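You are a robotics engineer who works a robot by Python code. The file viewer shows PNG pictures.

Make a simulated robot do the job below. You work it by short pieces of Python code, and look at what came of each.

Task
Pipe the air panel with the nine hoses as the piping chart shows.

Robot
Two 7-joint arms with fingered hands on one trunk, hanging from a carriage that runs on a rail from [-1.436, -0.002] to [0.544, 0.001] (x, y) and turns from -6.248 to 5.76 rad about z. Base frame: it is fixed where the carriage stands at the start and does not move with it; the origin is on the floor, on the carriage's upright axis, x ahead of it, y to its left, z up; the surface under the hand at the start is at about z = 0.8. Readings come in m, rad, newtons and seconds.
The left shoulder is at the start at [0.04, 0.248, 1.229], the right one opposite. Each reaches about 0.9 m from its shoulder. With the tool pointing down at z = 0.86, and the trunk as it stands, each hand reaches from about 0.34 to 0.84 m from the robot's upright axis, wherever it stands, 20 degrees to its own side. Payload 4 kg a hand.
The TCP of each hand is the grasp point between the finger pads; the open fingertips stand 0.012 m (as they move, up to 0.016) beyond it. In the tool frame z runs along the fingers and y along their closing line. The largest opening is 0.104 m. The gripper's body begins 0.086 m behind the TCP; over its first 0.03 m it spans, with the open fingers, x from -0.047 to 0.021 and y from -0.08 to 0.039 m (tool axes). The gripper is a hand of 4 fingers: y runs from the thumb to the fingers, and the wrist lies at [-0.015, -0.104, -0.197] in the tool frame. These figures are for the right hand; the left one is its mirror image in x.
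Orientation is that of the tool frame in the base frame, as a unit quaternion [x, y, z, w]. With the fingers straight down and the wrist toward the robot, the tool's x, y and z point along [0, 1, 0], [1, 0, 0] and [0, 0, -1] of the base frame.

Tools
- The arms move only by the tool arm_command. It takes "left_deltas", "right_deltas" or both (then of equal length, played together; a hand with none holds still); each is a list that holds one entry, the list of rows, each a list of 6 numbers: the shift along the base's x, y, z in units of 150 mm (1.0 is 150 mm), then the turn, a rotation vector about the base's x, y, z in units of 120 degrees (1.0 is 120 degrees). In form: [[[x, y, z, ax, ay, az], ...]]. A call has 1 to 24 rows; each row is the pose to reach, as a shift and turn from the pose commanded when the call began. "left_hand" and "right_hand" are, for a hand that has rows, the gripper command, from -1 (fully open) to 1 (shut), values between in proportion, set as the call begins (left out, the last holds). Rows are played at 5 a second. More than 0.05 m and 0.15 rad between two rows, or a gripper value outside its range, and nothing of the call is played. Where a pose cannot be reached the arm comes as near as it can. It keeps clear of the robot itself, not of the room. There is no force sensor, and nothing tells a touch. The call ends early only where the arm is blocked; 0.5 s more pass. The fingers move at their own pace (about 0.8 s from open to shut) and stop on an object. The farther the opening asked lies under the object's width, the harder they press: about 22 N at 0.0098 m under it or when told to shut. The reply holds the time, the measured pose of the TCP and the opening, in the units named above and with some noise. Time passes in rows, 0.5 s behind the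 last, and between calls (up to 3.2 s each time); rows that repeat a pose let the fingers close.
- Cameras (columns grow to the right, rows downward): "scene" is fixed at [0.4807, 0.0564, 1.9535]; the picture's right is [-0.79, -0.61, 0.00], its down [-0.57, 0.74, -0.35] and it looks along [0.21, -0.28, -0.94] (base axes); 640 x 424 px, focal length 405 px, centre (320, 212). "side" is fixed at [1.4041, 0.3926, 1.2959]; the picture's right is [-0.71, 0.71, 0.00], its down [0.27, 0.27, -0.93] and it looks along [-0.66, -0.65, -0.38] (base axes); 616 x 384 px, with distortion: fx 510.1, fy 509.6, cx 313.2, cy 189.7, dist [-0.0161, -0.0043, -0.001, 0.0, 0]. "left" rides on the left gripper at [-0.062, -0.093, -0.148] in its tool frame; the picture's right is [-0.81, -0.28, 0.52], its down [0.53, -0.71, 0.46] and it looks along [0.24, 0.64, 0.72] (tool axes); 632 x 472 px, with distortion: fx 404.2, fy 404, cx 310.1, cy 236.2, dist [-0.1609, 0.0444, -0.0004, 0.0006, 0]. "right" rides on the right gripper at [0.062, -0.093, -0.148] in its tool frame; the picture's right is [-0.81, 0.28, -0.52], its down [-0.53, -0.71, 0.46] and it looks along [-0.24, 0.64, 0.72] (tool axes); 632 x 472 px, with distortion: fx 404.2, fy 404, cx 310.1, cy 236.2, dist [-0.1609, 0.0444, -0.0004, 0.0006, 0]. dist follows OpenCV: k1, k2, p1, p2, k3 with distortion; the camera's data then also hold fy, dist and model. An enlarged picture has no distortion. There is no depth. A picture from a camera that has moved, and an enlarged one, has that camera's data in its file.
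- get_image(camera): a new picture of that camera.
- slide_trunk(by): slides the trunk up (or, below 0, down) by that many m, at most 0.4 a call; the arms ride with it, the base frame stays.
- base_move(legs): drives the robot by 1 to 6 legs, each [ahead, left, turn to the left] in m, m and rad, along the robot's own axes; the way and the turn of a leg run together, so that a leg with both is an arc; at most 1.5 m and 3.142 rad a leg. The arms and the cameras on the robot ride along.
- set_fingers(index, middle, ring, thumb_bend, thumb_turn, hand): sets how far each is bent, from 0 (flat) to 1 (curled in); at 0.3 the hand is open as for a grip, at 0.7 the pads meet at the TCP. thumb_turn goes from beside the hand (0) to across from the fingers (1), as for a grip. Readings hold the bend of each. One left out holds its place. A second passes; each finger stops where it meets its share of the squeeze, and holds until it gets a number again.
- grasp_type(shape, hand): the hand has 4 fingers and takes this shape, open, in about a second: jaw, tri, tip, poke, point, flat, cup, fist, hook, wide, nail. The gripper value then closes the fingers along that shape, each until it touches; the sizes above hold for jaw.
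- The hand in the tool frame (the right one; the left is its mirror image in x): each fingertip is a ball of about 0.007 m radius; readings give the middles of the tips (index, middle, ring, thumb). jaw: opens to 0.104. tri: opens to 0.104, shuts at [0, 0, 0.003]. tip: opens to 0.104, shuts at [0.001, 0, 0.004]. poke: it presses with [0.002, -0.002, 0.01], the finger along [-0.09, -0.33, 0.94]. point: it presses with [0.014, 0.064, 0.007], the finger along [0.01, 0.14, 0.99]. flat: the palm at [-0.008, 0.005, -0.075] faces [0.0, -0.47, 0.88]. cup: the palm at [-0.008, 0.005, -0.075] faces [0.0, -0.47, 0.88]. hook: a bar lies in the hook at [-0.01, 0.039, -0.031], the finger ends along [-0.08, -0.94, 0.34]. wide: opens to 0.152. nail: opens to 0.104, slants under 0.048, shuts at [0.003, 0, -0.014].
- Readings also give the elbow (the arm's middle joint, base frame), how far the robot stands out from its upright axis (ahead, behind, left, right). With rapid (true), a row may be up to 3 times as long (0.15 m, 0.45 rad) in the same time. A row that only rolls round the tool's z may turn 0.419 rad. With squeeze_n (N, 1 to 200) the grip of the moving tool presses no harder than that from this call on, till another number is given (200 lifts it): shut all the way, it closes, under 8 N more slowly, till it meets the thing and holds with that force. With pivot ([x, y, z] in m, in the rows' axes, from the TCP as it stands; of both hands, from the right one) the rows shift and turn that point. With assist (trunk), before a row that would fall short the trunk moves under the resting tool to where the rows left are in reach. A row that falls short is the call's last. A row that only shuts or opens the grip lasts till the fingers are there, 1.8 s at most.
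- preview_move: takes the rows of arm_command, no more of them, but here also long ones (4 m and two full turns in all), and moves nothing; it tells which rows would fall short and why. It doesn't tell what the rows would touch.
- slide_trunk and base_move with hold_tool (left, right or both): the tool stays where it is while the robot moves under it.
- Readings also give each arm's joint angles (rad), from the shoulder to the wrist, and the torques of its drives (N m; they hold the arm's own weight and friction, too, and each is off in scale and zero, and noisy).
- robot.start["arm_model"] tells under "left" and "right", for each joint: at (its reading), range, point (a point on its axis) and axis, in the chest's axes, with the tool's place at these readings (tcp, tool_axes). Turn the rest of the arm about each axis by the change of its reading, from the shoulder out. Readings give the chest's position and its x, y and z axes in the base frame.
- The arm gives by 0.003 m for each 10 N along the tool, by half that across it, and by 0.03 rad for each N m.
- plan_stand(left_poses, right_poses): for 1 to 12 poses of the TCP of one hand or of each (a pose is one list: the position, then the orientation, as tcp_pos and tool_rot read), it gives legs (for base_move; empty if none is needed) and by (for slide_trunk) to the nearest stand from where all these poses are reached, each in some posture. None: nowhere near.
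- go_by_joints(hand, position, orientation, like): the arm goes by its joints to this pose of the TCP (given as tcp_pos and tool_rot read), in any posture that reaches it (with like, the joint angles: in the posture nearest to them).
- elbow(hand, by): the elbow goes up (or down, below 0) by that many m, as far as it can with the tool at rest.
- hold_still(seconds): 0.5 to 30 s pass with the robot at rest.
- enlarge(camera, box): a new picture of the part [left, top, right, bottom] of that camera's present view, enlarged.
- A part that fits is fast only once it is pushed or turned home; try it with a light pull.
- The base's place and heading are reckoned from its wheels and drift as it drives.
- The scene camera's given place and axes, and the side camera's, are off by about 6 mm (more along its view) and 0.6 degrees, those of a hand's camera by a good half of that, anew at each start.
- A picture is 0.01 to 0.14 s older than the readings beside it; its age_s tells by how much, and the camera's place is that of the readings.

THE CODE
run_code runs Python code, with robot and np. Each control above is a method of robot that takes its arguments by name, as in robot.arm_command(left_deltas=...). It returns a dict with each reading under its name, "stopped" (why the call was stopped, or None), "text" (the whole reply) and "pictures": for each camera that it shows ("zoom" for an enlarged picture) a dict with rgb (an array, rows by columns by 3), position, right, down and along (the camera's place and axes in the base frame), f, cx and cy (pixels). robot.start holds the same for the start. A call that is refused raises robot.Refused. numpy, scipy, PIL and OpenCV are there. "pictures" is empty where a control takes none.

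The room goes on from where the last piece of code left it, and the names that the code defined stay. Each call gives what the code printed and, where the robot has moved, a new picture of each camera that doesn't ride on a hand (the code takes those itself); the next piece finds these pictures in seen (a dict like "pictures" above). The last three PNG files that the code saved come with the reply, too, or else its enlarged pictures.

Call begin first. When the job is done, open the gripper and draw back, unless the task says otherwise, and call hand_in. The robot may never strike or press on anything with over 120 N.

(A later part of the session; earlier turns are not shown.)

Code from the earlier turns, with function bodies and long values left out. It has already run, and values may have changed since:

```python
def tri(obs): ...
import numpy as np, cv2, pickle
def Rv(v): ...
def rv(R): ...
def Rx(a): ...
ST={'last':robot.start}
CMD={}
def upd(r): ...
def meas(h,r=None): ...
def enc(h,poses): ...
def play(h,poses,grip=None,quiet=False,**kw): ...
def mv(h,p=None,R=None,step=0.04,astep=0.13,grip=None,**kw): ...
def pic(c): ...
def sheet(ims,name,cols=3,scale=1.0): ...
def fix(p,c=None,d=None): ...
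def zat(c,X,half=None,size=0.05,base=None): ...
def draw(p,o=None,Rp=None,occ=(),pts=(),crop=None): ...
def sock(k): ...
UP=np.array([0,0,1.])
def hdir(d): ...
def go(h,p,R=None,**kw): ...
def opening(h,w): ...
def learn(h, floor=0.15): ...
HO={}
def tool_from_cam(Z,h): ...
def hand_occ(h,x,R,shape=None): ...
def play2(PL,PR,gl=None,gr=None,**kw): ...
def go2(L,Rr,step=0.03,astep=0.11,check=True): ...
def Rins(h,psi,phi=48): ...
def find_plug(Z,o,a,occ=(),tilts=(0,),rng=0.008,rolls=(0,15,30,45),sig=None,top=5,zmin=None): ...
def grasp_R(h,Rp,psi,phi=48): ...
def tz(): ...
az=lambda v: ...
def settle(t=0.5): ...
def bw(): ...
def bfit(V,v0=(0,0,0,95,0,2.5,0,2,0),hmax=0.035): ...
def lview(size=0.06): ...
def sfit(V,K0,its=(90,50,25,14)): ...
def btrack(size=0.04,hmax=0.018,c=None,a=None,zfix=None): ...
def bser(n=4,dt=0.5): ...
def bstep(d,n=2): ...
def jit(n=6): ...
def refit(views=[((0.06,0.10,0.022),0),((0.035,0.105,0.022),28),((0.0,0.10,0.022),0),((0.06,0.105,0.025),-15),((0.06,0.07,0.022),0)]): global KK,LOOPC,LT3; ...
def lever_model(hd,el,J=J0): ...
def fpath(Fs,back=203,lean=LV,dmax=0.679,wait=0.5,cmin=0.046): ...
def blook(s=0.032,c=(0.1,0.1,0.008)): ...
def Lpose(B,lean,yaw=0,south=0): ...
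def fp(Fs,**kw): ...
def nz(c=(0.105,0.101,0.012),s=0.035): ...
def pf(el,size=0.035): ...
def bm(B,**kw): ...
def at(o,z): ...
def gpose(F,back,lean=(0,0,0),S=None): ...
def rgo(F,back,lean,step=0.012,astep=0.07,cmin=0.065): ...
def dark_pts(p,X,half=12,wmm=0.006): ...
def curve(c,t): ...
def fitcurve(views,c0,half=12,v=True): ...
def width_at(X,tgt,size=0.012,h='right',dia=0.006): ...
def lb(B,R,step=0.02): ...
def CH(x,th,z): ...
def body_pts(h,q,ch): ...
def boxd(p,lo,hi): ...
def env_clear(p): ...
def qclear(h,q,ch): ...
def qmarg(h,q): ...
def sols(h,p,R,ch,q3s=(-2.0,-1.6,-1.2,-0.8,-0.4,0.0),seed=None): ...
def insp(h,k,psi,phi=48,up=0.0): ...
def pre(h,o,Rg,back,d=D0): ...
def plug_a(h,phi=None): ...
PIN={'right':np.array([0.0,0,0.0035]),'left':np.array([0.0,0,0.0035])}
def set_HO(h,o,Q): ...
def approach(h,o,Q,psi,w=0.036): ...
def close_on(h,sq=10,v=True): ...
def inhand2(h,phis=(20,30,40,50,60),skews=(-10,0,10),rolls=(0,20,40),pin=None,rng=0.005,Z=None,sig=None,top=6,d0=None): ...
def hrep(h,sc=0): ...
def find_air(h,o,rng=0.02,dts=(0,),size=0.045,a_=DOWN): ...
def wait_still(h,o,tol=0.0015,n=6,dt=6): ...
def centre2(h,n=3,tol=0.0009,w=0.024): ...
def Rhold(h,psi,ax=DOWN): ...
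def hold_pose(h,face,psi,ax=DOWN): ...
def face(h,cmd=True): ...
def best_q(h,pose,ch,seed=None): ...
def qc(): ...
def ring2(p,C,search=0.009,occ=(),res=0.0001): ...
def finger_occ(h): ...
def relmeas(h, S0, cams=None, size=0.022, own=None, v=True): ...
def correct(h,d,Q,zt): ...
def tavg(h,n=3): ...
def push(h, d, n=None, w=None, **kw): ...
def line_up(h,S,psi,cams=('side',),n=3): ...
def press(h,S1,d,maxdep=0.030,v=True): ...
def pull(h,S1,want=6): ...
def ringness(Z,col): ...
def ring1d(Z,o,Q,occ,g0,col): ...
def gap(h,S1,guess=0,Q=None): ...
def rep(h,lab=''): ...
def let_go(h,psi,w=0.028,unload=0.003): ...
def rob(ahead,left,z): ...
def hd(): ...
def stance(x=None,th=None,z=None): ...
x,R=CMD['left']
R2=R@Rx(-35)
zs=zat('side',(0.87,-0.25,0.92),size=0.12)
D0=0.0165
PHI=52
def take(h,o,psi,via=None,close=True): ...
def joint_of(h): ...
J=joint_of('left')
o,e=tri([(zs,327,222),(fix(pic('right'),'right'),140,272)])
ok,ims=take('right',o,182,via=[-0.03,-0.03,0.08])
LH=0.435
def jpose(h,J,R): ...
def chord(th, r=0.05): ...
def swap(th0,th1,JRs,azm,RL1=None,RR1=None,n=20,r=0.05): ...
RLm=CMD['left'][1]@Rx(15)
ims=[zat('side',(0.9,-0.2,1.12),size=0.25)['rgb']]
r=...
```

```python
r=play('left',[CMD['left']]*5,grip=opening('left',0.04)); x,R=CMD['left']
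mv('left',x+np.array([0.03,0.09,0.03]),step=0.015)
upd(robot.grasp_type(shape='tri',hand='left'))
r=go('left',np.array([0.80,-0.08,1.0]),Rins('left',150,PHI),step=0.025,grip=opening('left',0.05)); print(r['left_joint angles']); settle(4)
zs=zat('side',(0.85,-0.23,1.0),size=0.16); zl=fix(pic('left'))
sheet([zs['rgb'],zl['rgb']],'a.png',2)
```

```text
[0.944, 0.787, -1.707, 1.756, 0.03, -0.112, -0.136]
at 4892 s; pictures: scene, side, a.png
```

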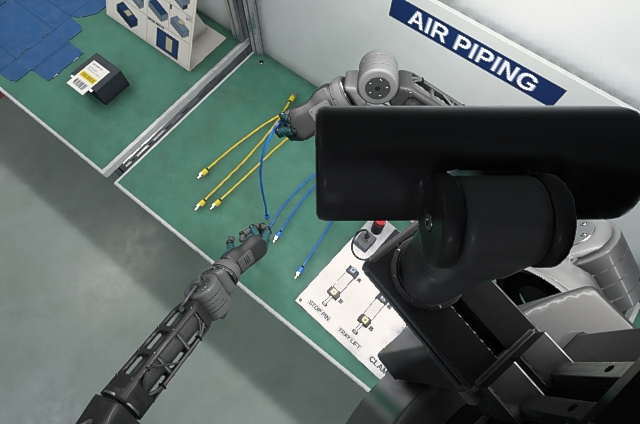

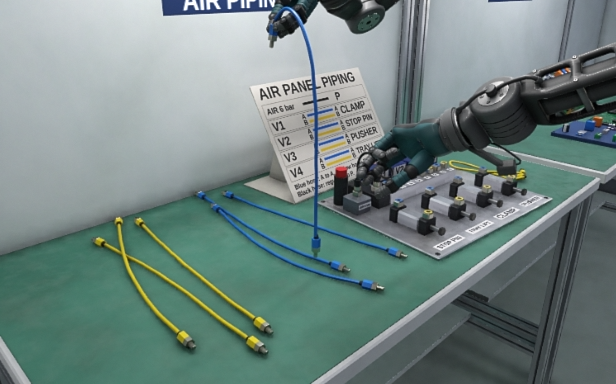

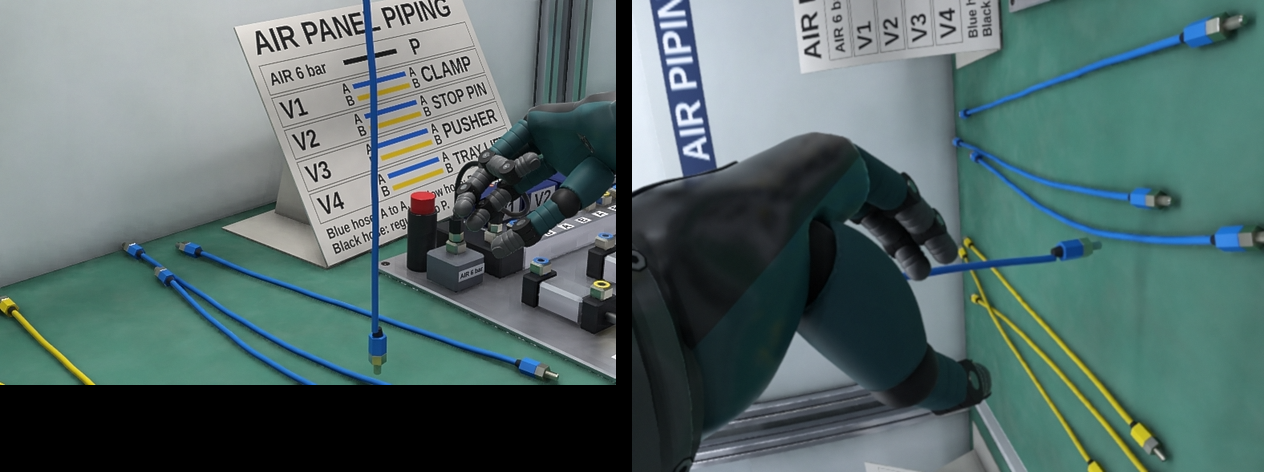

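```python
o,e=tri([(zs,377,364),(zl,1091-632,247)]); print(o,e,o-joint_of('right'))
r=upd(robot.elbow(hand='left',by=-0.12)); print(r['left_joint angles'])
if o[2]<0.88:
    x,R=CMD['right']; go('right',x+UP*(0.90-o[2]),step=0.004); o[2]=0.90
ok,ims=take('left',o,150); print(ok)
sheet(ims,'a.png',2)
```

```text
[ 0.8237 -0.174   0.8485] [0.0012, 0.0012] [ 0.0011  0.1124 -0.3902]
[0.25, 0.606, -0.808, 1.759, 1.103, -0.511, -1.719]
[0.262, 0.391, -0.873, 1.564, 0.96, -0.456, -1.716] [0.16, 0.108]
air [ 0.8233 -0.1759  0.8987] moved [-0.4 -1.8 -1.3] [ 0.03 -0.02 -1.  ] score 0.85 corner az 8
spread [5.7 2.8 0.4]
spread [0.  0.1 0. ]
psi 128 o [ 0.8206 -0.1763  0.8986] [ 0.02 -0.03 -1.  ]
left pinch pt [ 0.9 -0.9  2.7] tip [-22.2  -1.1  19.4] phi 54.2 skew -0.4 roll(30=flat) 31 score 0.81
left pinch pt [ 0.2 -0.7  3.6] tip [-23.5  -1.6  19.4] phi 56.4 skew -1.8 roll(30=flat) 31 score 0.81
opening 0.0122 [[-0.0089, 0.009, 0.0025], [0.009, 0.0125, 0.0032], [0.0248, -0.0035, -0.0651], [-0.0014, -0.0108, 0.0019]]
left pinch pt [2.3 0.4 5.9] tip [-17.9   0.7  26. ] phi 45.1 skew 0.6 roll(30=flat) 49 score 0.81
True
at 4930 s; pictures: scene, side, a.png
```

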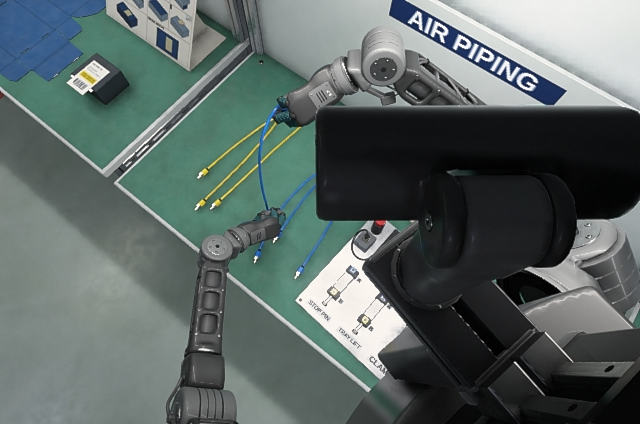

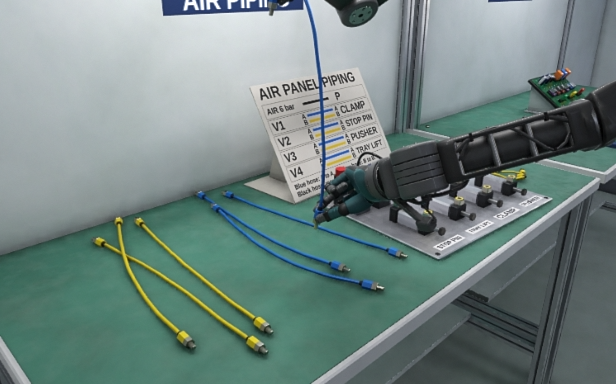

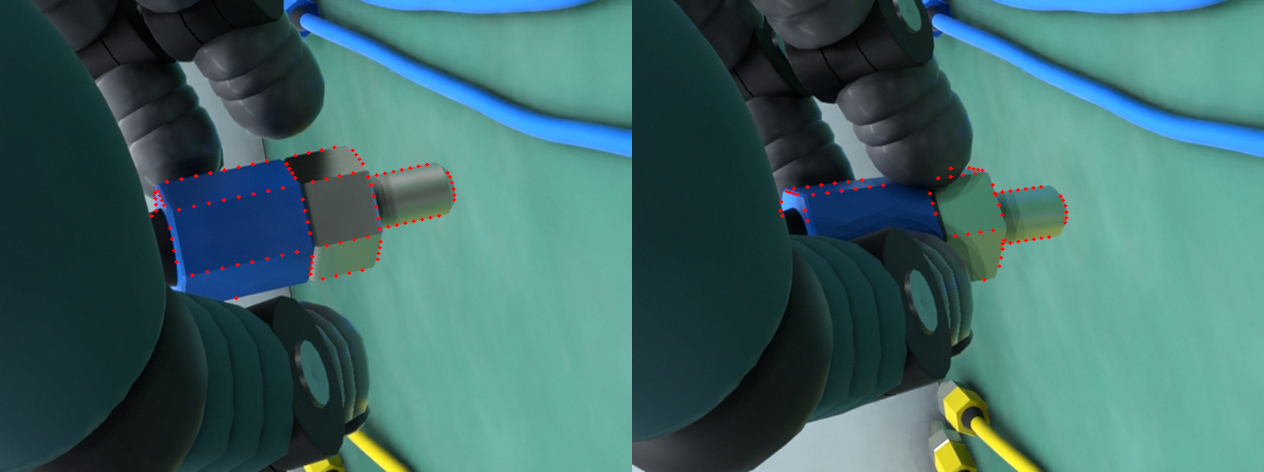

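```python
PAIRS=[('V1A','CA'),('V1B','CB'),('V2A','SA'),('V2B','SB'),('V3A','PA'),('V3B','PB'),('V4A','TA'),('V4B','TB')]
STN={}
for v,c in PAIRS:
    best=[]
    for dx in (-0.52,-0.46,-0.40):
        for th in (-15,-25,-35):
            x=sock(v)[0]+dx; ch=CH(x,th,1.33)
            qr=best_q('right',insp('right',v,178,38),ch); ql=best_q('left',insp('left',c,135,35),ch)
            R=Rins('left',130,38); qt=best_q('left',(sock(v)+[0,0.08,0.42],R),ch)
            sc=min(qr[2],0.6)+min(ql[2],0.6)+min(qt[2],0.3)+5*min(qr[3],0.06)-100*(qr[1]+ql[1]+qt[1])
            best.append((round(sc,2),round(x,2),th,qr,ql,qt))
    best.sort(key=lambda t:-t[0]); STN[v]=best[0][1:3]; b=best[0]; print(v,c,b[:3],'R',b[3][0],b[3][2:],'L',b[4][0],b[4][2:],'top',b[5][0],b[5][2])
```

```text
V1A CA (np.float64(1.76), np.float64(-0.05), -15) R [0.39, 0.58, -0.63, 1.48, 1.37, -0.86, -1.85] (0.99, 0.053) L [0.29, 0.32, -0.9, 1.75, 0.92, -0.95, -1.53] (0.72, 0.086) top [1.14, 0.16, -0.65, 1.54, 1.38, -1.5, -1.33] 0.5
V1B CB (np.float64(1.76), np.float64(-0.08), -15) R [0.39, 0.58, -0.63, 1.48, 1.36, -0.86, -1.84] (0.98, 0.053) L [0.26, 0.51, -0.8, 1.82, 1.12, -0.96, -1.67] (0.7, 0.106) top [1.13, 0.16, -0.65, 1.55, 1.38, -1.5, -1.33] 0.5
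V2A SA (np.float64(1.76), np.float64(-0.11), -25) R [0.55, 0.37, -0.74, 1.29, 1.34, -0.93, -1.93] (0.77, 0.053) L [0.82, 0.23, -0.72, 0.76, 1.49, -1.02, -2.16] (0.63, 0.08) top [1.05, 0.38, -0.55, 1.74, 1.39, -1.52, -1.22] 0.49
V2B SB (np.float64(1.76), np.float64(-0.15), -25) R [0.55, 0.36, -0.74, 1.3, 1.33, -0.93, -1.93] (0.76, 0.053) L [0.83, 0.36, -0.71, 0.72, 1.61, -1.1, -2.29] (0.69, 0.101) top [1.05, 0.39, -0.55, 1.75, 1.4, -1.52, -1.22] 0.49
V3A PA (np.float64(1.78), np.float64(-0.18), -15) R [0.39, 0.57, -0.63, 1.49, 1.34, -0.86, -1.83] (0.97, 0.056) L [0.32, 0.34, -0.88, 1.73, 0.98, -0.96, -1.57] (0.74, 0.09) top [1.13, 0.18, -0.65, 1.57, 1.39, -1.51, -1.33] 0.5
V3B PB (np.float64(1.8), np.float64(-0.21), -15) R [0.39, 0.57, -0.63, 1.49, 1.33, -0.86, -1.82] (0.97, 0.069) L [0.29, 0.52, -0.78, 1.78, 1.18, -0.97, -1.72] (0.74, 0.109) top [1.13, 0.19, -0.64, 1.57, 1.4, -1.51, -1.32] 0.5
V4A TA (np.float64(1.79), np.float64(-0.18), -25) R [0.39, 0.49, -0.72, 1.55, 1.29, -0.91, -1.84] (0.89, 0.073) L [0.68, 0.33, -0.72, 1.06, 1.42, -0.99, -2.0] (0.73, 0.083) top [0.98, 0.39, -0.55, 1.95, 1.36, -1.54, -1.07] 0.47
V4B TB (np.float64(1.79), np.float64(-0.16), -15) R [0.03, 0.79, -0.52, 1.89, 1.29, -0.75, -1.72] (0.62, 0.061) L [0.67, 0.31, -0.78, 1.12, 1.45, -1.06, -2.07] (0.72, 0.103) top [1.01, 0.18, -0.67, 1.97, 1.3, -1.55, -1.02] 0.46
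at 4930 s; pictures: none, as the robot has not moved
```

```python
LH=0.4365
def chord(th,r=0.03,sl=0.010):
    return r*(1-np.cos(th))+(LH-sl-r*th)*np.sin(th), r*np.sin(th)+(LH-sl-r*th)*np.cos(th)
print(joint_of('left')-joint_of('right'),chord(np.radians(168),0.025))
r=swap(168,90,[(0.82,-0.36,1.16)],90,RL1=Rhold('left',125),RR1=Rhold('right',178),n=30,r=0.025)
ims=[zat('side',(0.85,-0.2,1.12),size=0.25)['rgb']]
if r and not r['bad']:
    r=swap(90,10,[(0.82,-0.30,1.10),(0.82,-0.24,1.05)],90,n=30,r=0.025); settle(0.5)
    ims.append(zat('side',(0.85,-0.22,1.1),size=0.25)['rgb']); ims.append(inhand2('right',phis=(30,38,46),skews=(-8,0),rolls=(0,20,40))); ims.append(inhand2('left',phis=(30,38,46),skews=(-8,0),rolls=(0,20,40)))
sheet(ims,'a.png',2); print(joint_of('left'),joint_of('right'),np.linalg.norm(joint_of('left')-joint_of('right')))
```

```text
[-0.0013  0.1105 -0.3582] (np.float64(0.12288730320785438), np.float64(-0.34028019538871535))
[0.532, 1.031, -0.653, 1.876, 1.95, -1.127, -2.145] [0.284, 0.735, -0.284, 1.787, 1.445, -0.944, -1.637] [0.453, 0.116]
[1.354, 0.426, -0.838, 1.606, 1.775, -1.325, -1.45] [0.204, 0.522, -0.499, 1.73, 1.157, -0.728, -1.606] [0.553, 0.142]
right pinch pt [-4.3 -4.1  3.2] tip [ 9.1 -7.1 28.2] phi 28.1 skew -6.0 roll(30=flat) 10 score 0.5
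left pinch pt [-3.   1.8 -4.9] tip [-16.8   4.5  19.9] phi 29.3 skew 5.5 roll(30=flat) 9 score 0.41
[ 0.8111 -0.1533  1.4733] [ 0.812  -0.243   1.0532] 0.42952343958363515
at 4946 s; pictures: scene, side, a.png
```

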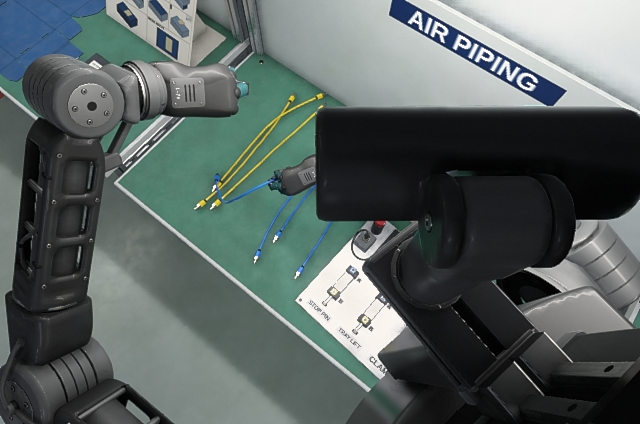

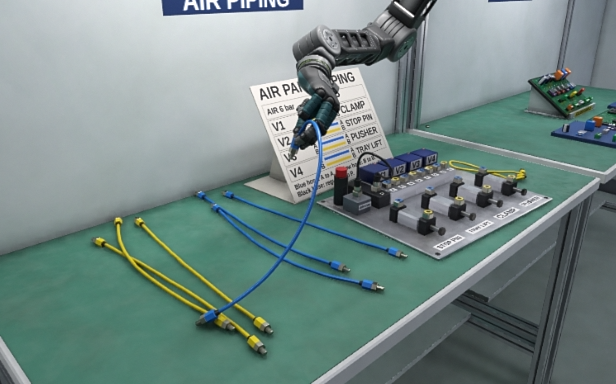

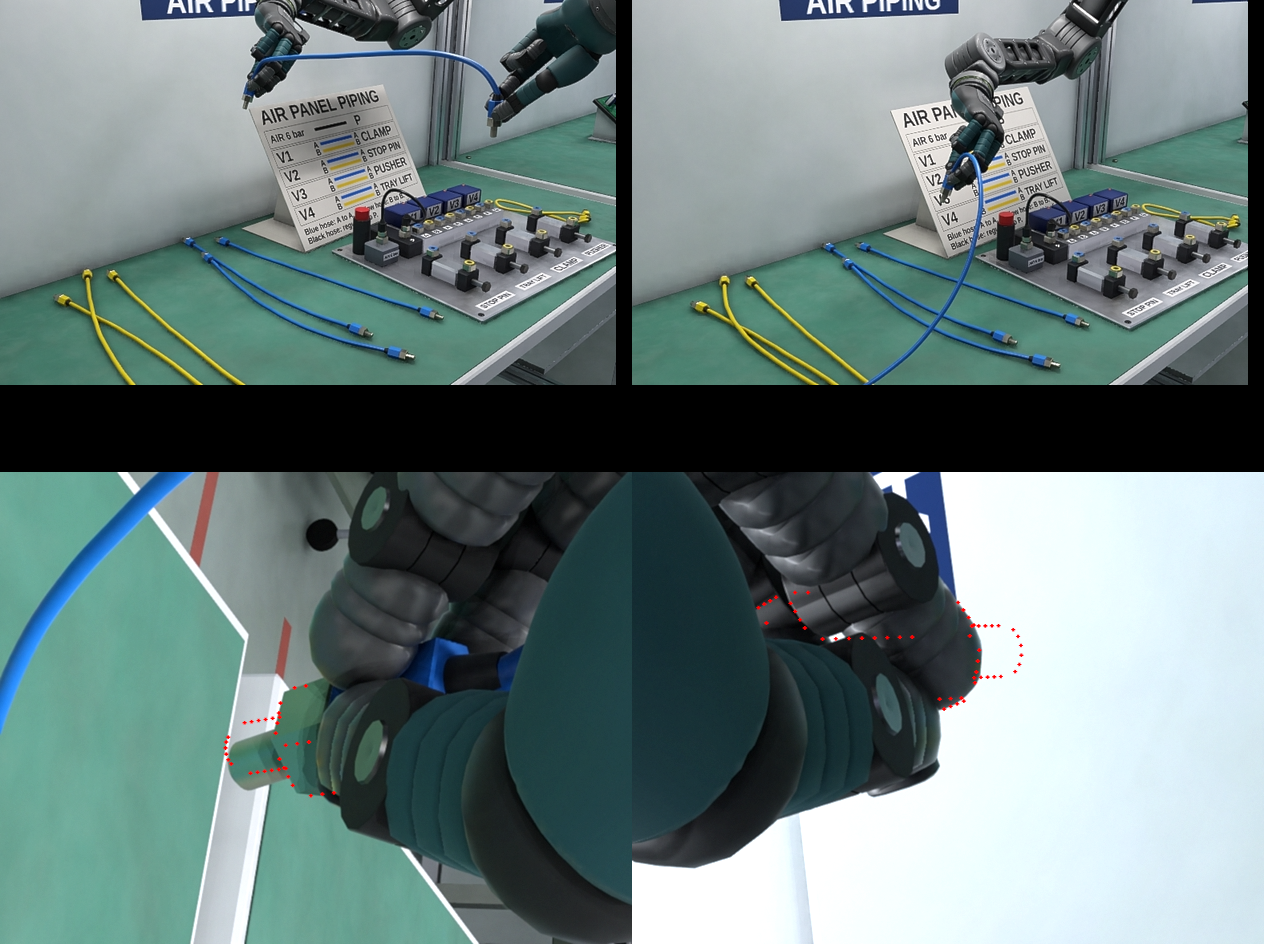

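```python
im=inhand2('right',phis=(5,15,25,35),skews=(-25,-15,-5),rolls=(0,20,40),rng=0.007); print(ST['last']['right_opening'],ST['last']['right_fingertips'])
x,R=meas('right'); ot,Rt=HO['right']; zs=zat('side',x,size=0.035)
r=go('left',np.array([0.80,-0.04,1.30]),Rins('left',150,PHI),step=0.03,grip=opening('left',0.05))
zl=zat('left',x,size=0.04)
sheet([im,draw(zs,x+R@ot,R@Rt),zs['rgb'],zat('side',(1.05,-0.15,0.82),size=0.1)['rgb']],'a.png',2)
```

```text
right pinch pt [-5.8  1.2 10.9] tip [ 5.2 -5.3 36.3] phi 23.5 skew -13.3 roll(30=flat) 58 score 0.8
0.0081 [[0.0076, 0.0059, 0.0024], [-0.01, 0.0139, 0.0053], [-0.0248, -0.0041, -0.066], [0.0007, -0.0069, 0.0015]]
at 4952 s; pictures: scene, side, a.png
```

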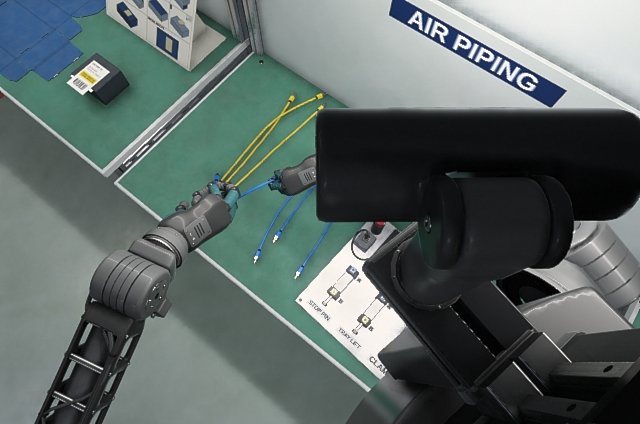

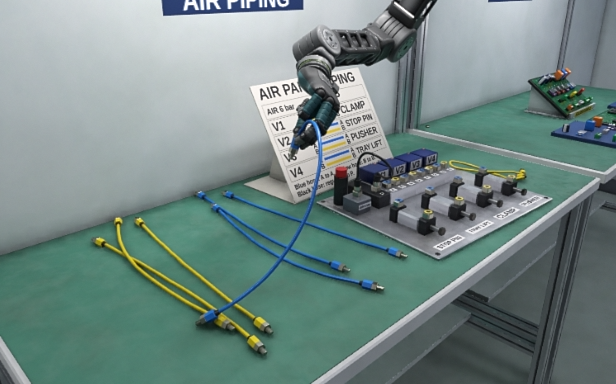

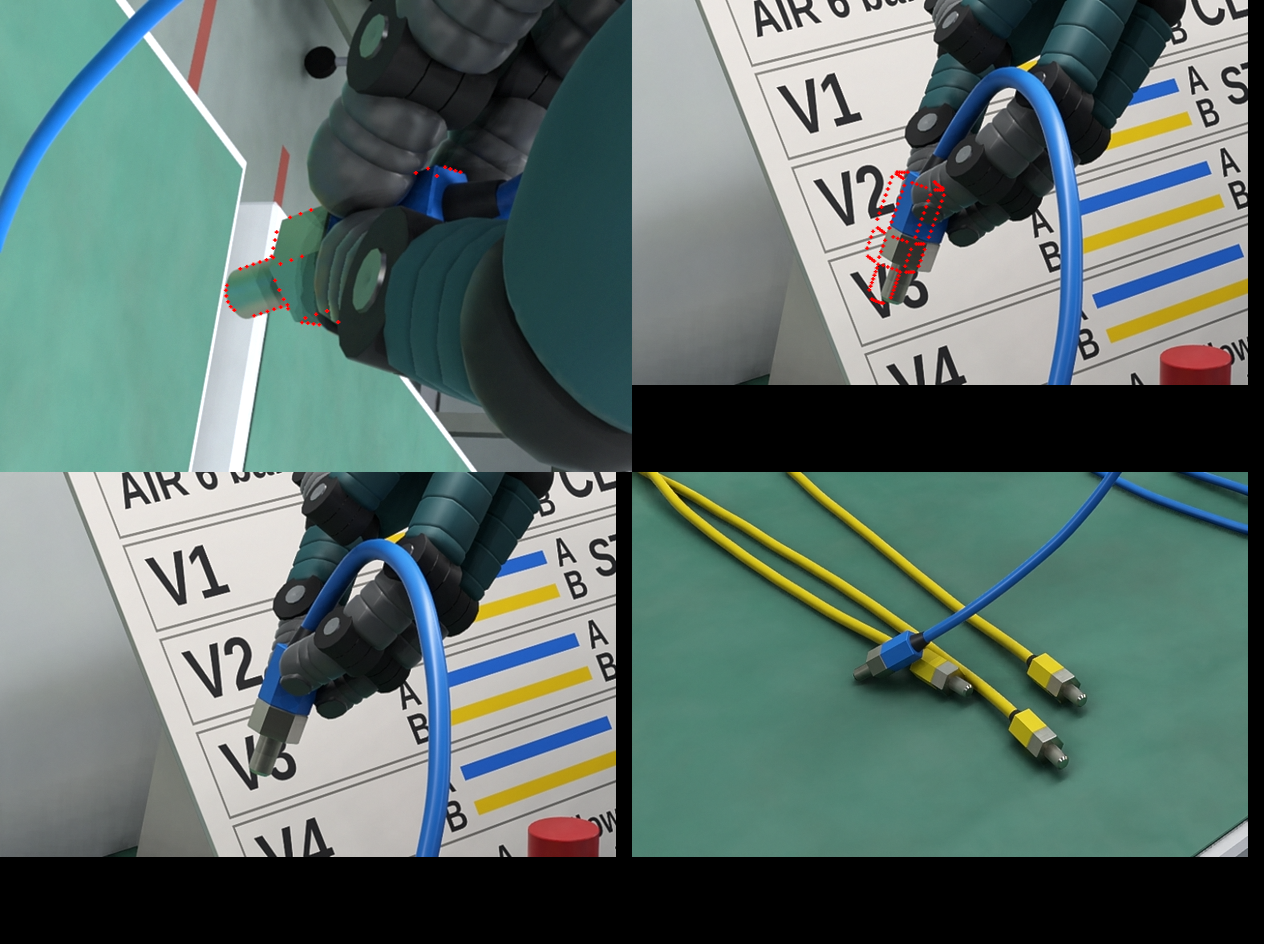

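```python
r=go('left',np.array([0.74,0.02,1.05]),Rins('left',150,PHI),step=0.03); print(r['left_joint angles'])
R=CMD['right'][1]
r=go('right',*jpose('right',(0.90,-0.26,1.18),R),step=0.008); r=go('right',*jpose('right',(0.90,-0.27,1.25),R),step=0.005); settle(1)
r=go('right',*jpose('right',(0.84,-0.29,1.29),R),step=0.004); settle(5); print(r['right_joint angles'],qc(),r['right_opening'])
zs=zat('side',(0.87,-0.21,1.0),size=0.16); zl=fix(pic('left'))
sheet([zs['rgb'],zl['rgb']],'a.png',2)
```

```text
[0.363, 1.131, -1.094, 2.136, 1.002, -0.225, -1.33]
[0.553, 0.627, -0.328, 1.927, 1.25, -1.157, -1.253] [0.3, 0.128] 0.0081
at 4972 s; pictures: scene, side, a.png
```

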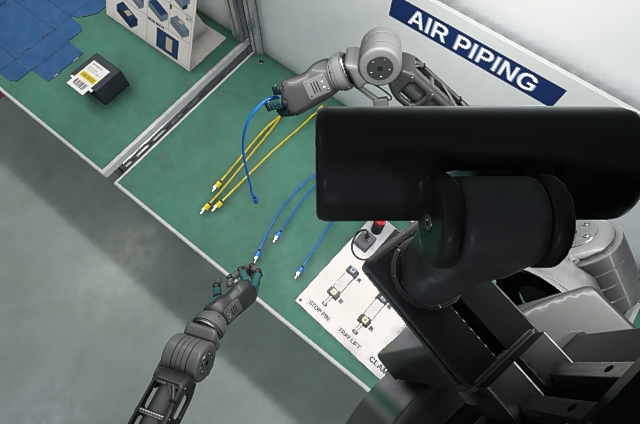

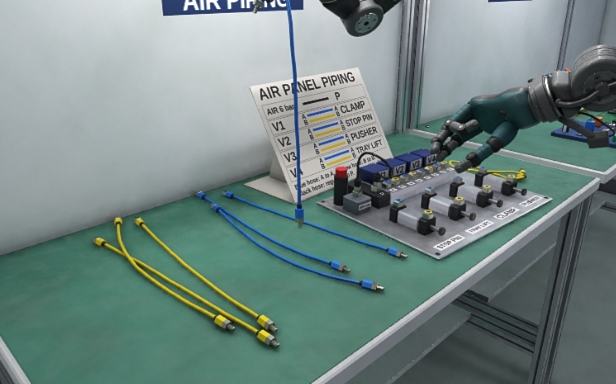

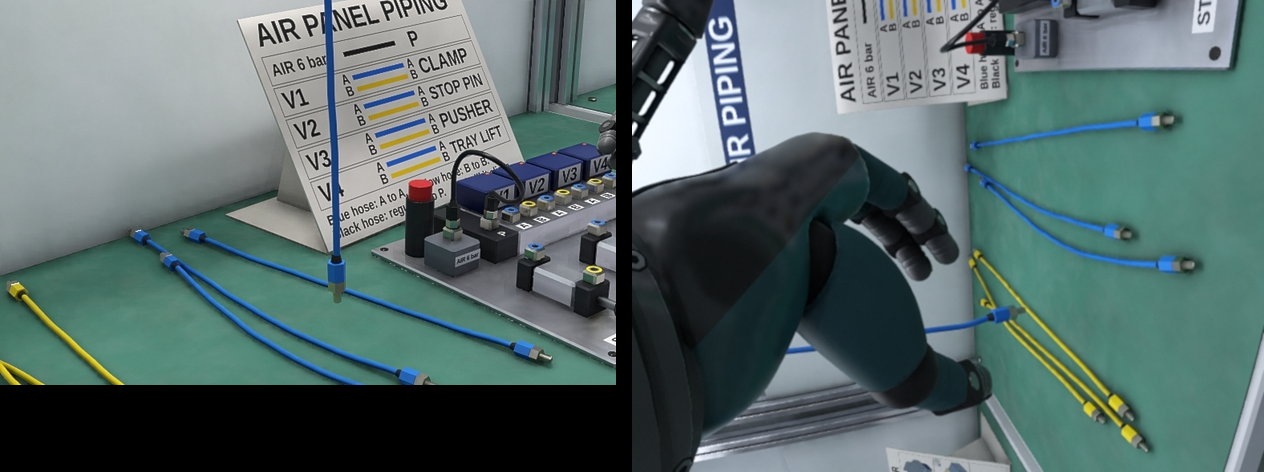

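```python
o,e=tri([(zs,337,292),(zl,1016-632,312)]); print(o,e,o-joint_of('right'))
D0=0.015; PHI=48; PIN={'right':np.array([0.0007,0,0.0025]),'left':np.array([-0.0007,0,0.0025])}
r=upd(robot.elbow(hand='left',by=-0.12)); print(r['left_joint angles'])
ok,ims=take('left',o,150); print(ok)
if ok: settle(5); ims.append(inhand2('left',phis=(22,30,38),skews=(-8,0),rolls=(0,20,40)))
sheet(ims,'a.png',2)
```

```text
[ 0.8666 -0.1793  0.9163] [0.0004, 0.0004] [ 0.0266  0.1107 -0.3737]
[-0.26, 0.63, -0.29, 2.135, 1.155, -0.759, -1.911]
[0.264, 0.206, -0.623, 1.468, 0.962, -0.73, -1.866] [0.202, 0.128]
air [ 0.8717 -0.1825  0.9159] moved [ 5.1 -3.1 -0.5] [ 0.02 -0.03 -1.  ] score 0.77 corner az 35
spread [1.1 0.2 0.3]
psi 154 o [ 0.8712 -0.1823  0.9159] [ 0.02 -0.02 -1.  ]
left pinch pt [-1.  0.  2.] tip [-22.3  -1.1  18.6] phi 52.2 skew -2.3 roll(30=flat) 29 score 0.77
opening 0.0114 [[-0.009, 0.0141, 0.004], [0.0093, 0.0093, 0.0029], [0.0256, -0.0042, -0.065], [-0.0001, -0.0103, 0.0016]]
left pinch pt [-3.3  2.   1.8] tip [-21.7   1.   21.5] phi 43.1 skew -2.2 roll(30=flat) 18 score 0.78
True
left pinch pt [-3.2  2.3  2.2] tip [-21.6   1.2  21.8] phi 43.1 skew -2.3 roll(30=flat) 18 score 0.78
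at 4999 s; pictures: scene, side, a.png
```

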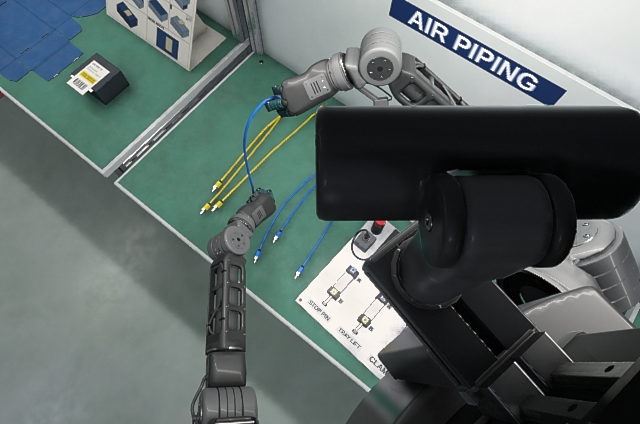

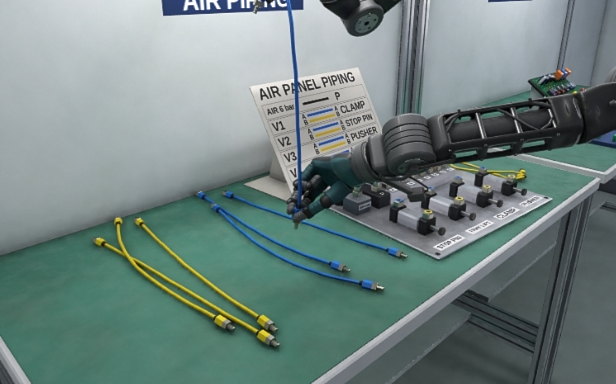

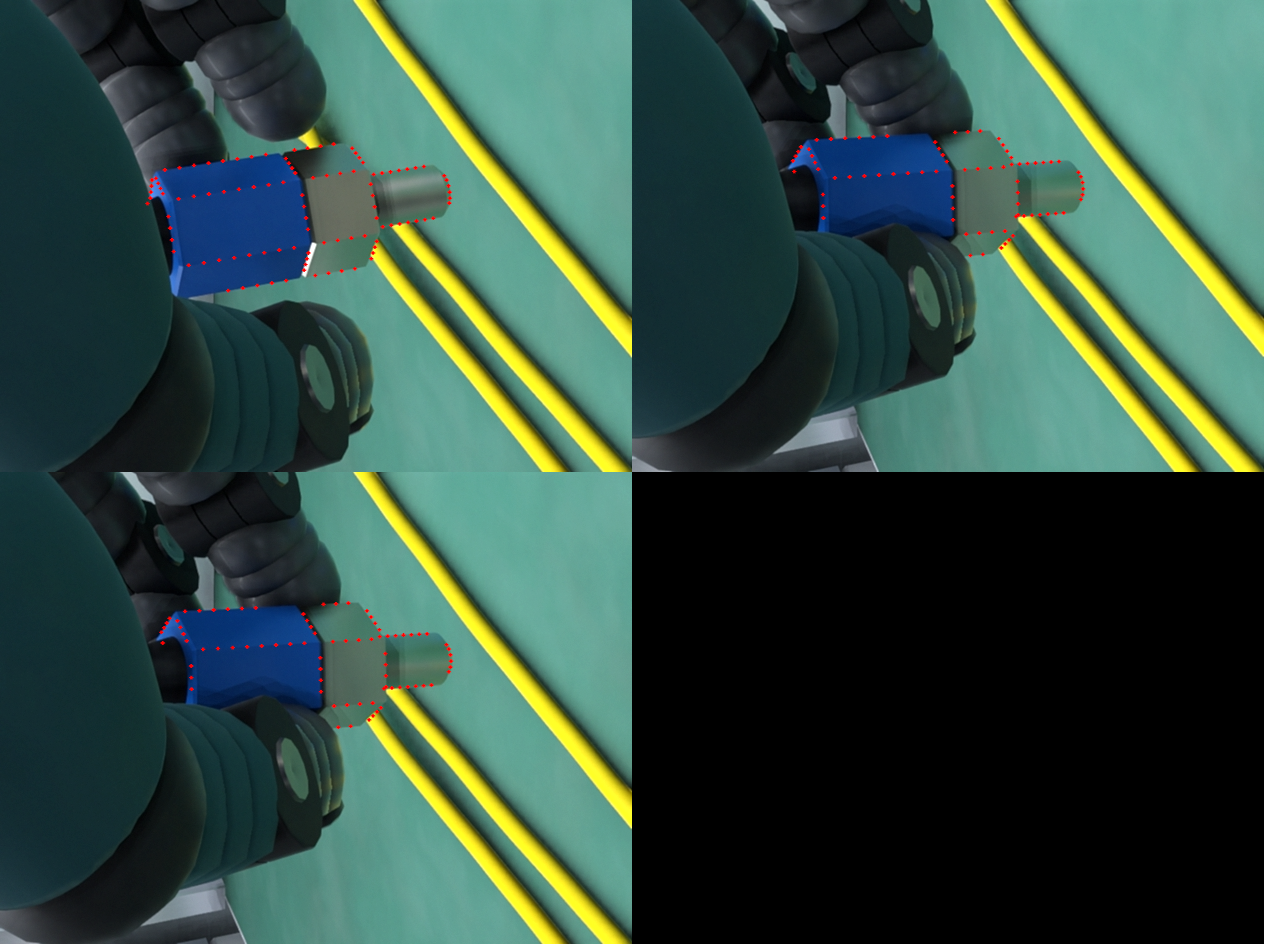

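```python
def both(JL,JR,psiL,psiR,step=0.012):
    r=go2(jpose('left',JL,Rhold('left',psiL)),jpose('right',JR,Rhold('right',psiR)),step=step,astep=0.06)
    if r is None or r['bad']: raise RuntimeError('both')
    return r
JL,JR=joint_of('left'),joint_of('right'); print(JL-JR)
both((0.85,-0.09,1.02),(0.83,-0.32,1.25),135,180)
both((0.84,-0.04,1.08),(0.83,-0.35,1.18),130,180)
both((0.84,-0.03,1.10),(0.83,-0.35,1.10),130,180)
ims=[zat('side',(0.85,-0.2,1.12),size=0.25)['rgb']]
both((0.80,-0.08,1.12),(0.83,-0.30,1.08),130,180); settle(0.5)
ims.append(zat('side',(0.85,-0.2,1.12),size=0.25)['rgb'])
ims.append(inhand2('right',phis=(15,25),skews=(-20,-10),rolls=(0,20,40),rng=0.007,pin=np.array([-0.004,0,0.008]))); ims.append(inhand2('left',phis=(30,38,46),skews=(-8,0),rolls=(0,20,40)))
sheet(ims,'a.png',2); print(ST['last']['right_fingertips'],ST['last']['left_fingertips'])
```

```text
[ 0.0261  0.1072 -0.3424]
right pinch pt [-5.9 -1.   9.6] tip [ 1.1 -6.5 35.1] phi 15.4 skew -11.6 roll(30=flat) 58 score 0.88
left pinch pt [-4.4  2.6  0.8] tip [-21.3  -0.3  21.7] phi 38.8 skew -6.1 roll(30=flat) 21 score 0.74
[[0.0082, 0.0047, 0.0015], [-0.0101, 0.014, 0.0058], [-0.0248, -0.0041, -0.066], [0.0015, -0.0066, 0.0007]] [[-0.009, 0.0141, 0.004], [0.0092, 0.0079, 0.0027], [0.0248, -0.0045, -0.0657], [0.0001, -0.0088, 0.0024]]
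at 5010 s; pictures: scene, side, a.png
```

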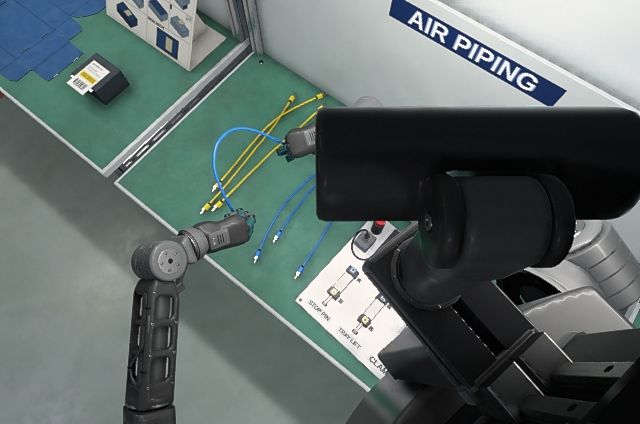

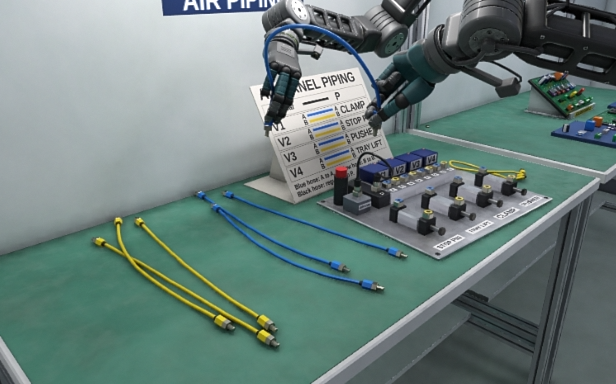

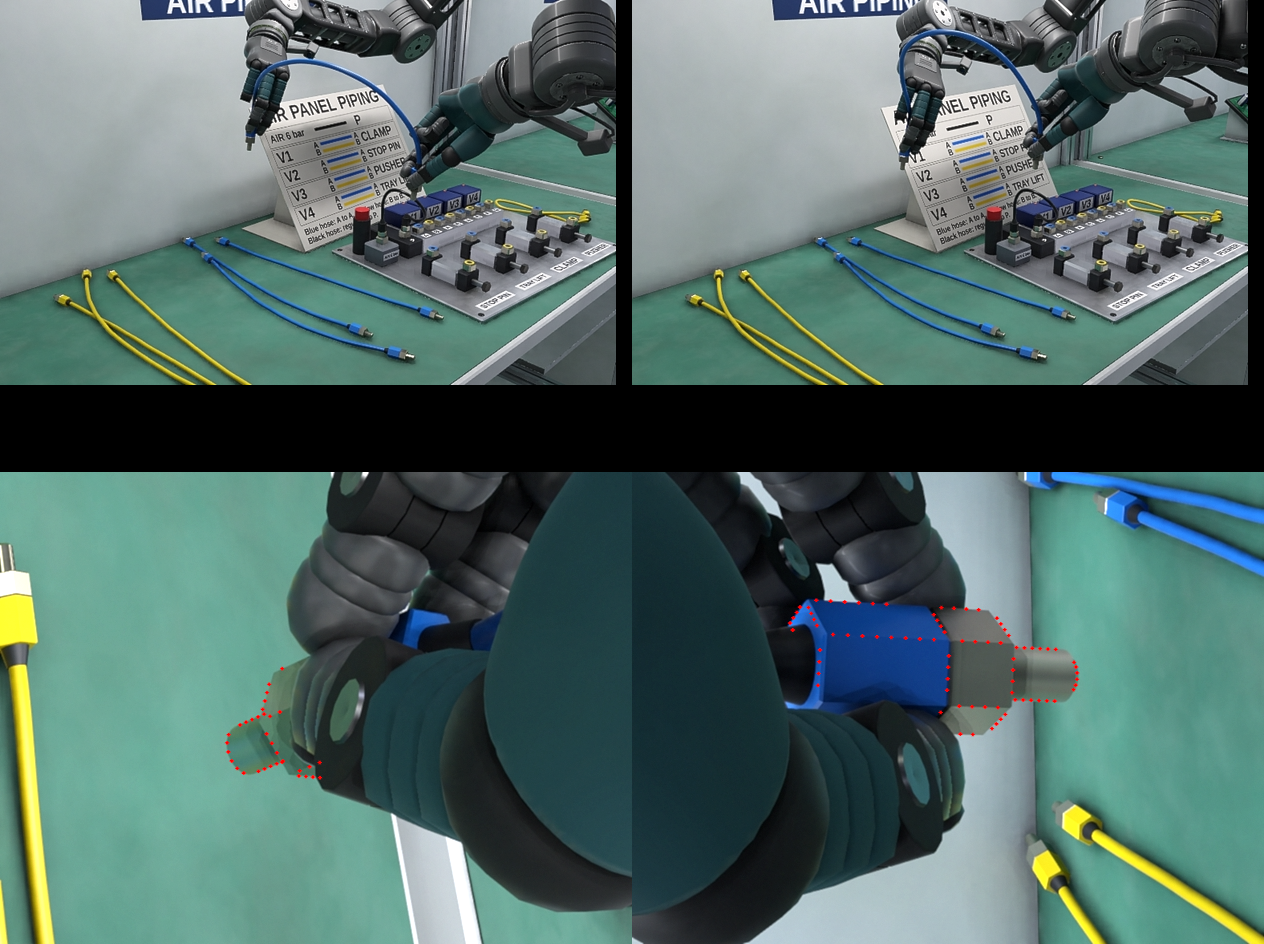

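```python
import inspect
ims=[inhand2('right',phis=(5,15,25),skews=(-20,-12,-4),pin=np.array([-0.0059,-0.001,0.0096])),inhand2('left',phis=(30,40,50),pin=np.array([-0.0044,0.0026,0.0008]))]
print(ST['last']['right_fingertips'],ST['last']['left_fingertips'])
ims+= [pic('scene')['rgb'],pic('side')['rgb']]
sheet(ims,'a.png',2)
print(joint_of('left'),joint_of('right'),face('left'),face('right'),tz(),hd())
```

```text
right pinch pt [-5.9 -1.   9.7] tip [ 1.  -6.4 35.2] phi 15.3 skew -11.6 roll(30=flat) 58 score 0.87
left pinch pt [-5.2  2.6 -0.1] tip [-19.5   0.   22.7] phi 32.1 skew -5.5 roll(30=flat) 18 score 0.77
[[0.0082, 0.0047, 0.0015], [-0.0101, 0.014, 0.0058], [-0.0248, -0.0041, -0.066], [0.0015, -0.0066, 0.0007]] [[-0.009, 0.0141, 0.004], [0.0092, 0.0079, 0.0027], [0.0248, -0.0045, -0.0657], [0.0001, -0.0088, 0.0024]]
[ 0.7947 -0.0762  1.1199] [ 0.8261 -0.3012  1.0819] [ 0.8003 -0.0795  1.0876] [ 0.8305 -0.3026  1.0493] 1.4495 -13.922874421679005
at 5013 s; pictures: a.png
```

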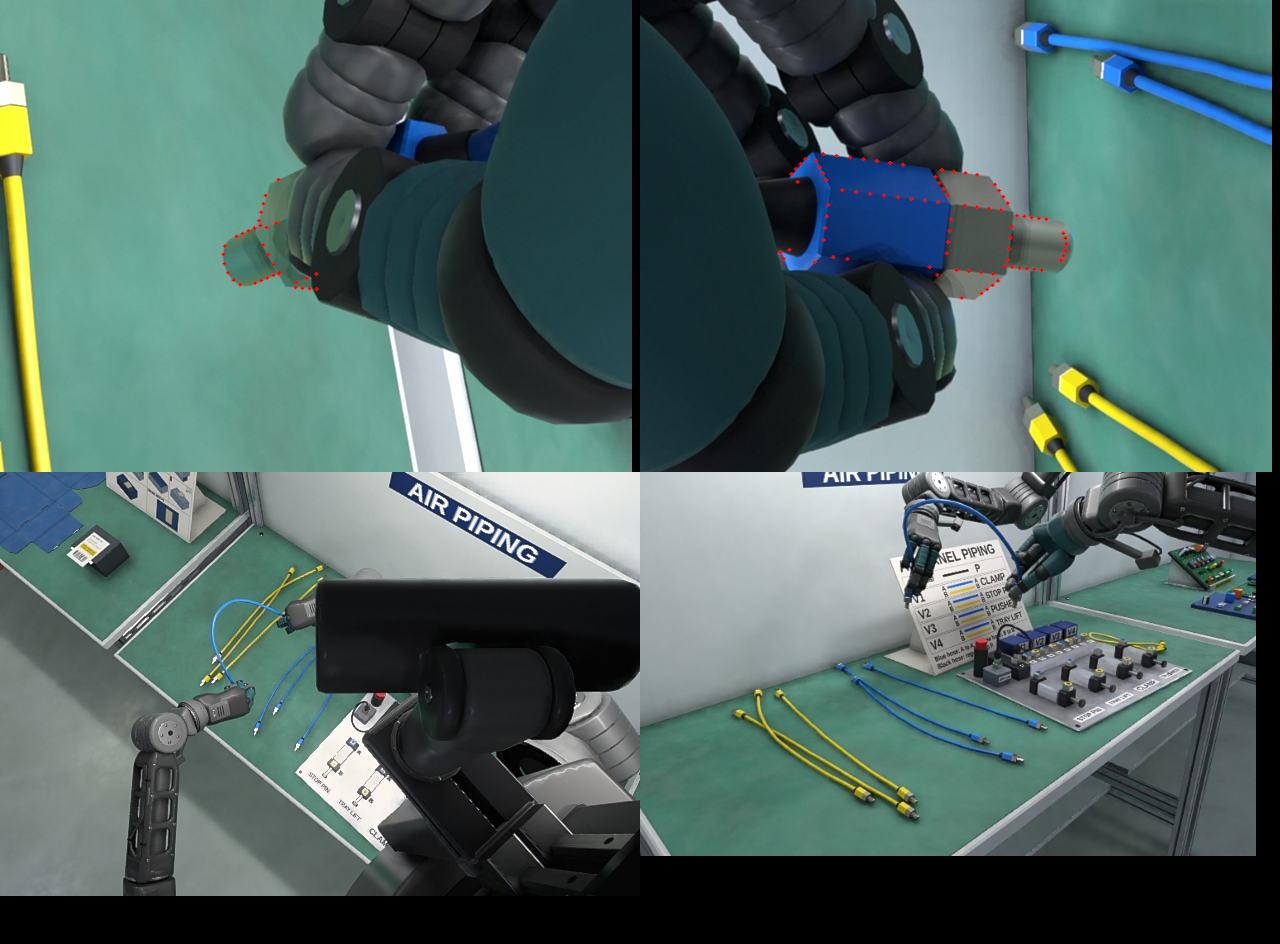

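```python
ST['col']='A'
stance(-0.04,-16)
print(joint_of('left'),joint_of('right'),face('left'),face('right'),sock('V1A'),sock('P'),sock('REG'),sock('CA'))
ims=[inhand2('right',phis=(5,15,25),skews=(-20,-12,-4),pin=np.array([-0.0059,-0.001,0.0096])),inhand2('left',phis=(22,32,42),pin=np.array([-0.005,0.0026,0.0]))]
ims+= [pic('right')['rgb'],zat('side',[0.45,-0.25,0.97],size=0.25)['rgb']]
sheet(ims,'a.png',2)
```

```text
stance [-0.0369, 0.0004, -0.29] 1.4495 [0.317, 0.098]
[ 0.4577 -0.0982  1.1191] [ 0.4817 -0.3224  1.0821] [ 0.4632 -0.1018  1.0868] [ 0.4862 -0.3239  1.0495] [ 0.4697 -0.2945  0.8527] [ 0.5063 -0.2974  0.8528] [ 0.5676 -0.302   0.8576] [ 0.325  -0.1878  0.8546]
right pinch pt [-5.9 -1.   9.7] tip [ 1.1 -6.4 35.2] phi 15.4 skew -11.6 roll(30=flat) 58 score 0.83
left pinch pt [-5.1  2.8  0.1] tip [-20.3  -0.9  22.1] phi 34.7 skew -7.9 roll(30=flat) 18 score 0.84
at 5016 s; pictures: scene, side, a.png
```

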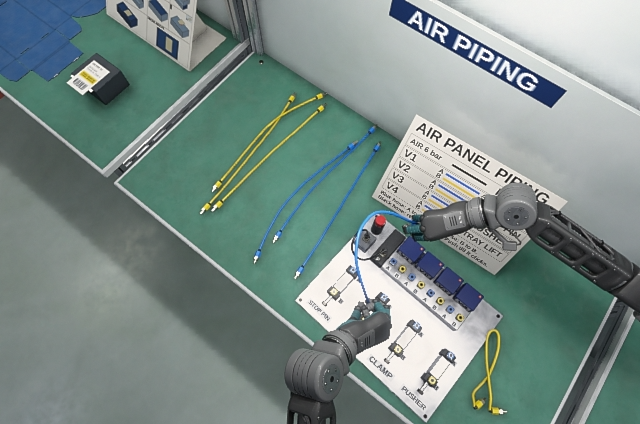

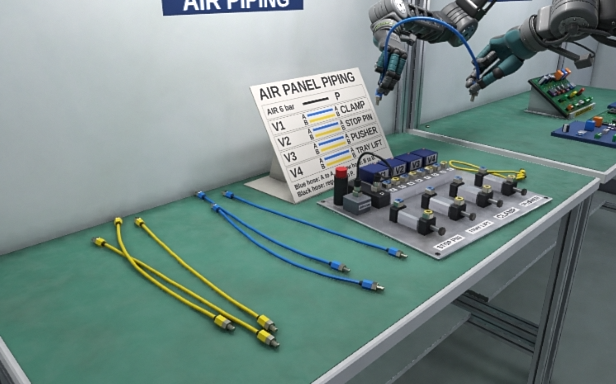

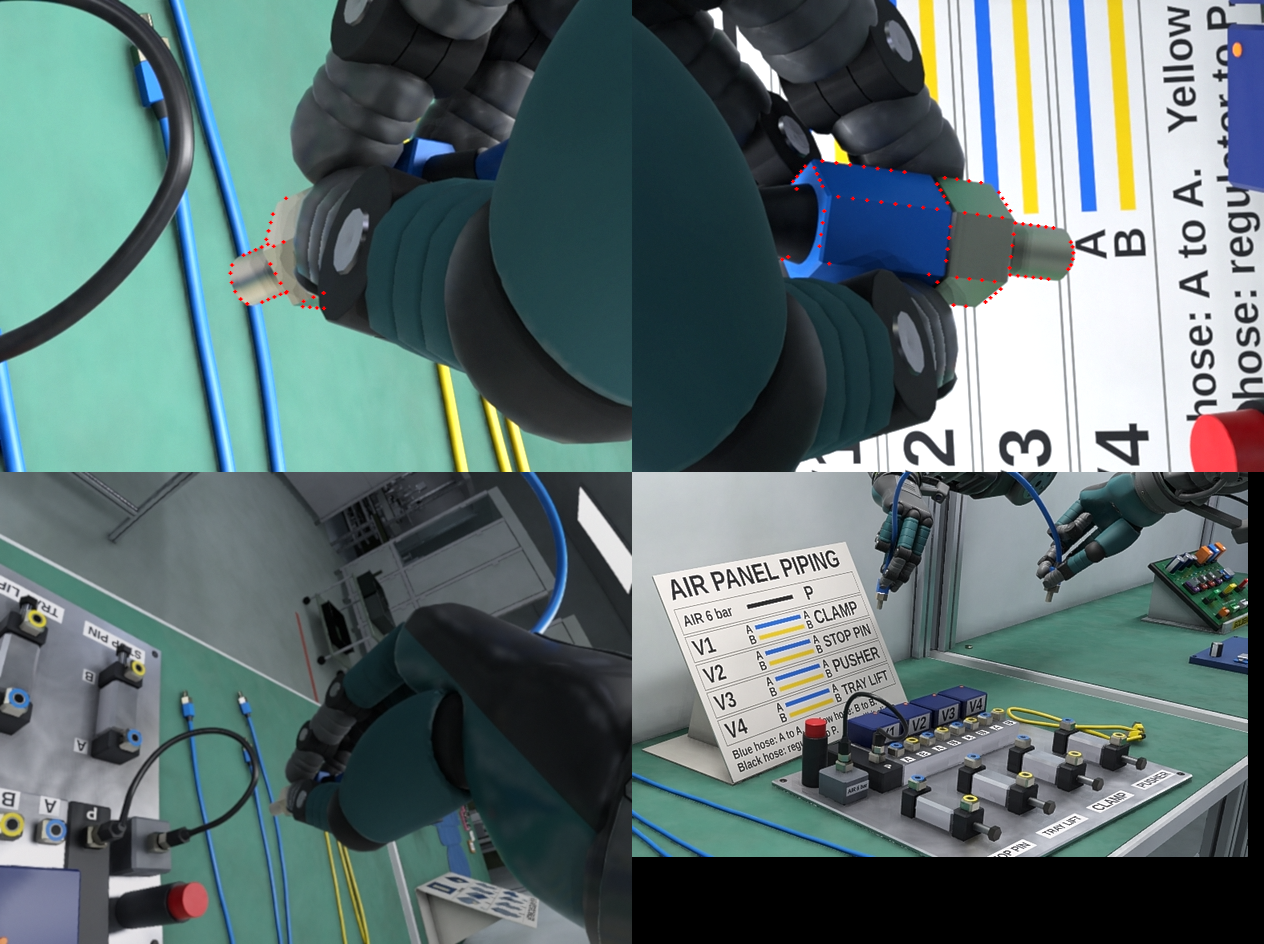

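```python
S=sock('V1A')+[0.003,0.003,0]
both([0.44,-0.10,1.14],[S[0],S[1],1.085],132,180)
stance(None,None,1.33)
print(face('left'),face('right'))
ims=[inhand2('right',phis=(5,15,25),skews=(-20,-12,-4),pin=np.array([-0.0059,-0.001,0.0096]))]
both([0.43,-0.11,1.02],S+UP*(0.05+0.033),132,180); settle(0.5); learn('right'); print(qc(),ST['last']['right_joint angles'])
ims+= [pic('right')['rgb'],zat('side',S+UP*0.04,size=0.08)['rgb'],pic('left')['rgb']]
sheet(ims,'a.png',2)
```

```text
stance [-0.0369, 0.0004, -0.29] 1.3295 [0.231, 0.112]
[ 0.4407 -0.0992  0.9889] [ 0.4731 -0.292   0.9324]
right pinch pt [-6.4 -0.4 10.6] tip [ 0.7 -6.  36.1] phi 15.5 skew -11.9 roll(30=flat) 58 score 0.87
[0.227, 0.113] [0.286, 0.482, -0.417, 1.693, 1.031, -0.986, -0.962]
at 5022 s; pictures: scene, side, a.png
```

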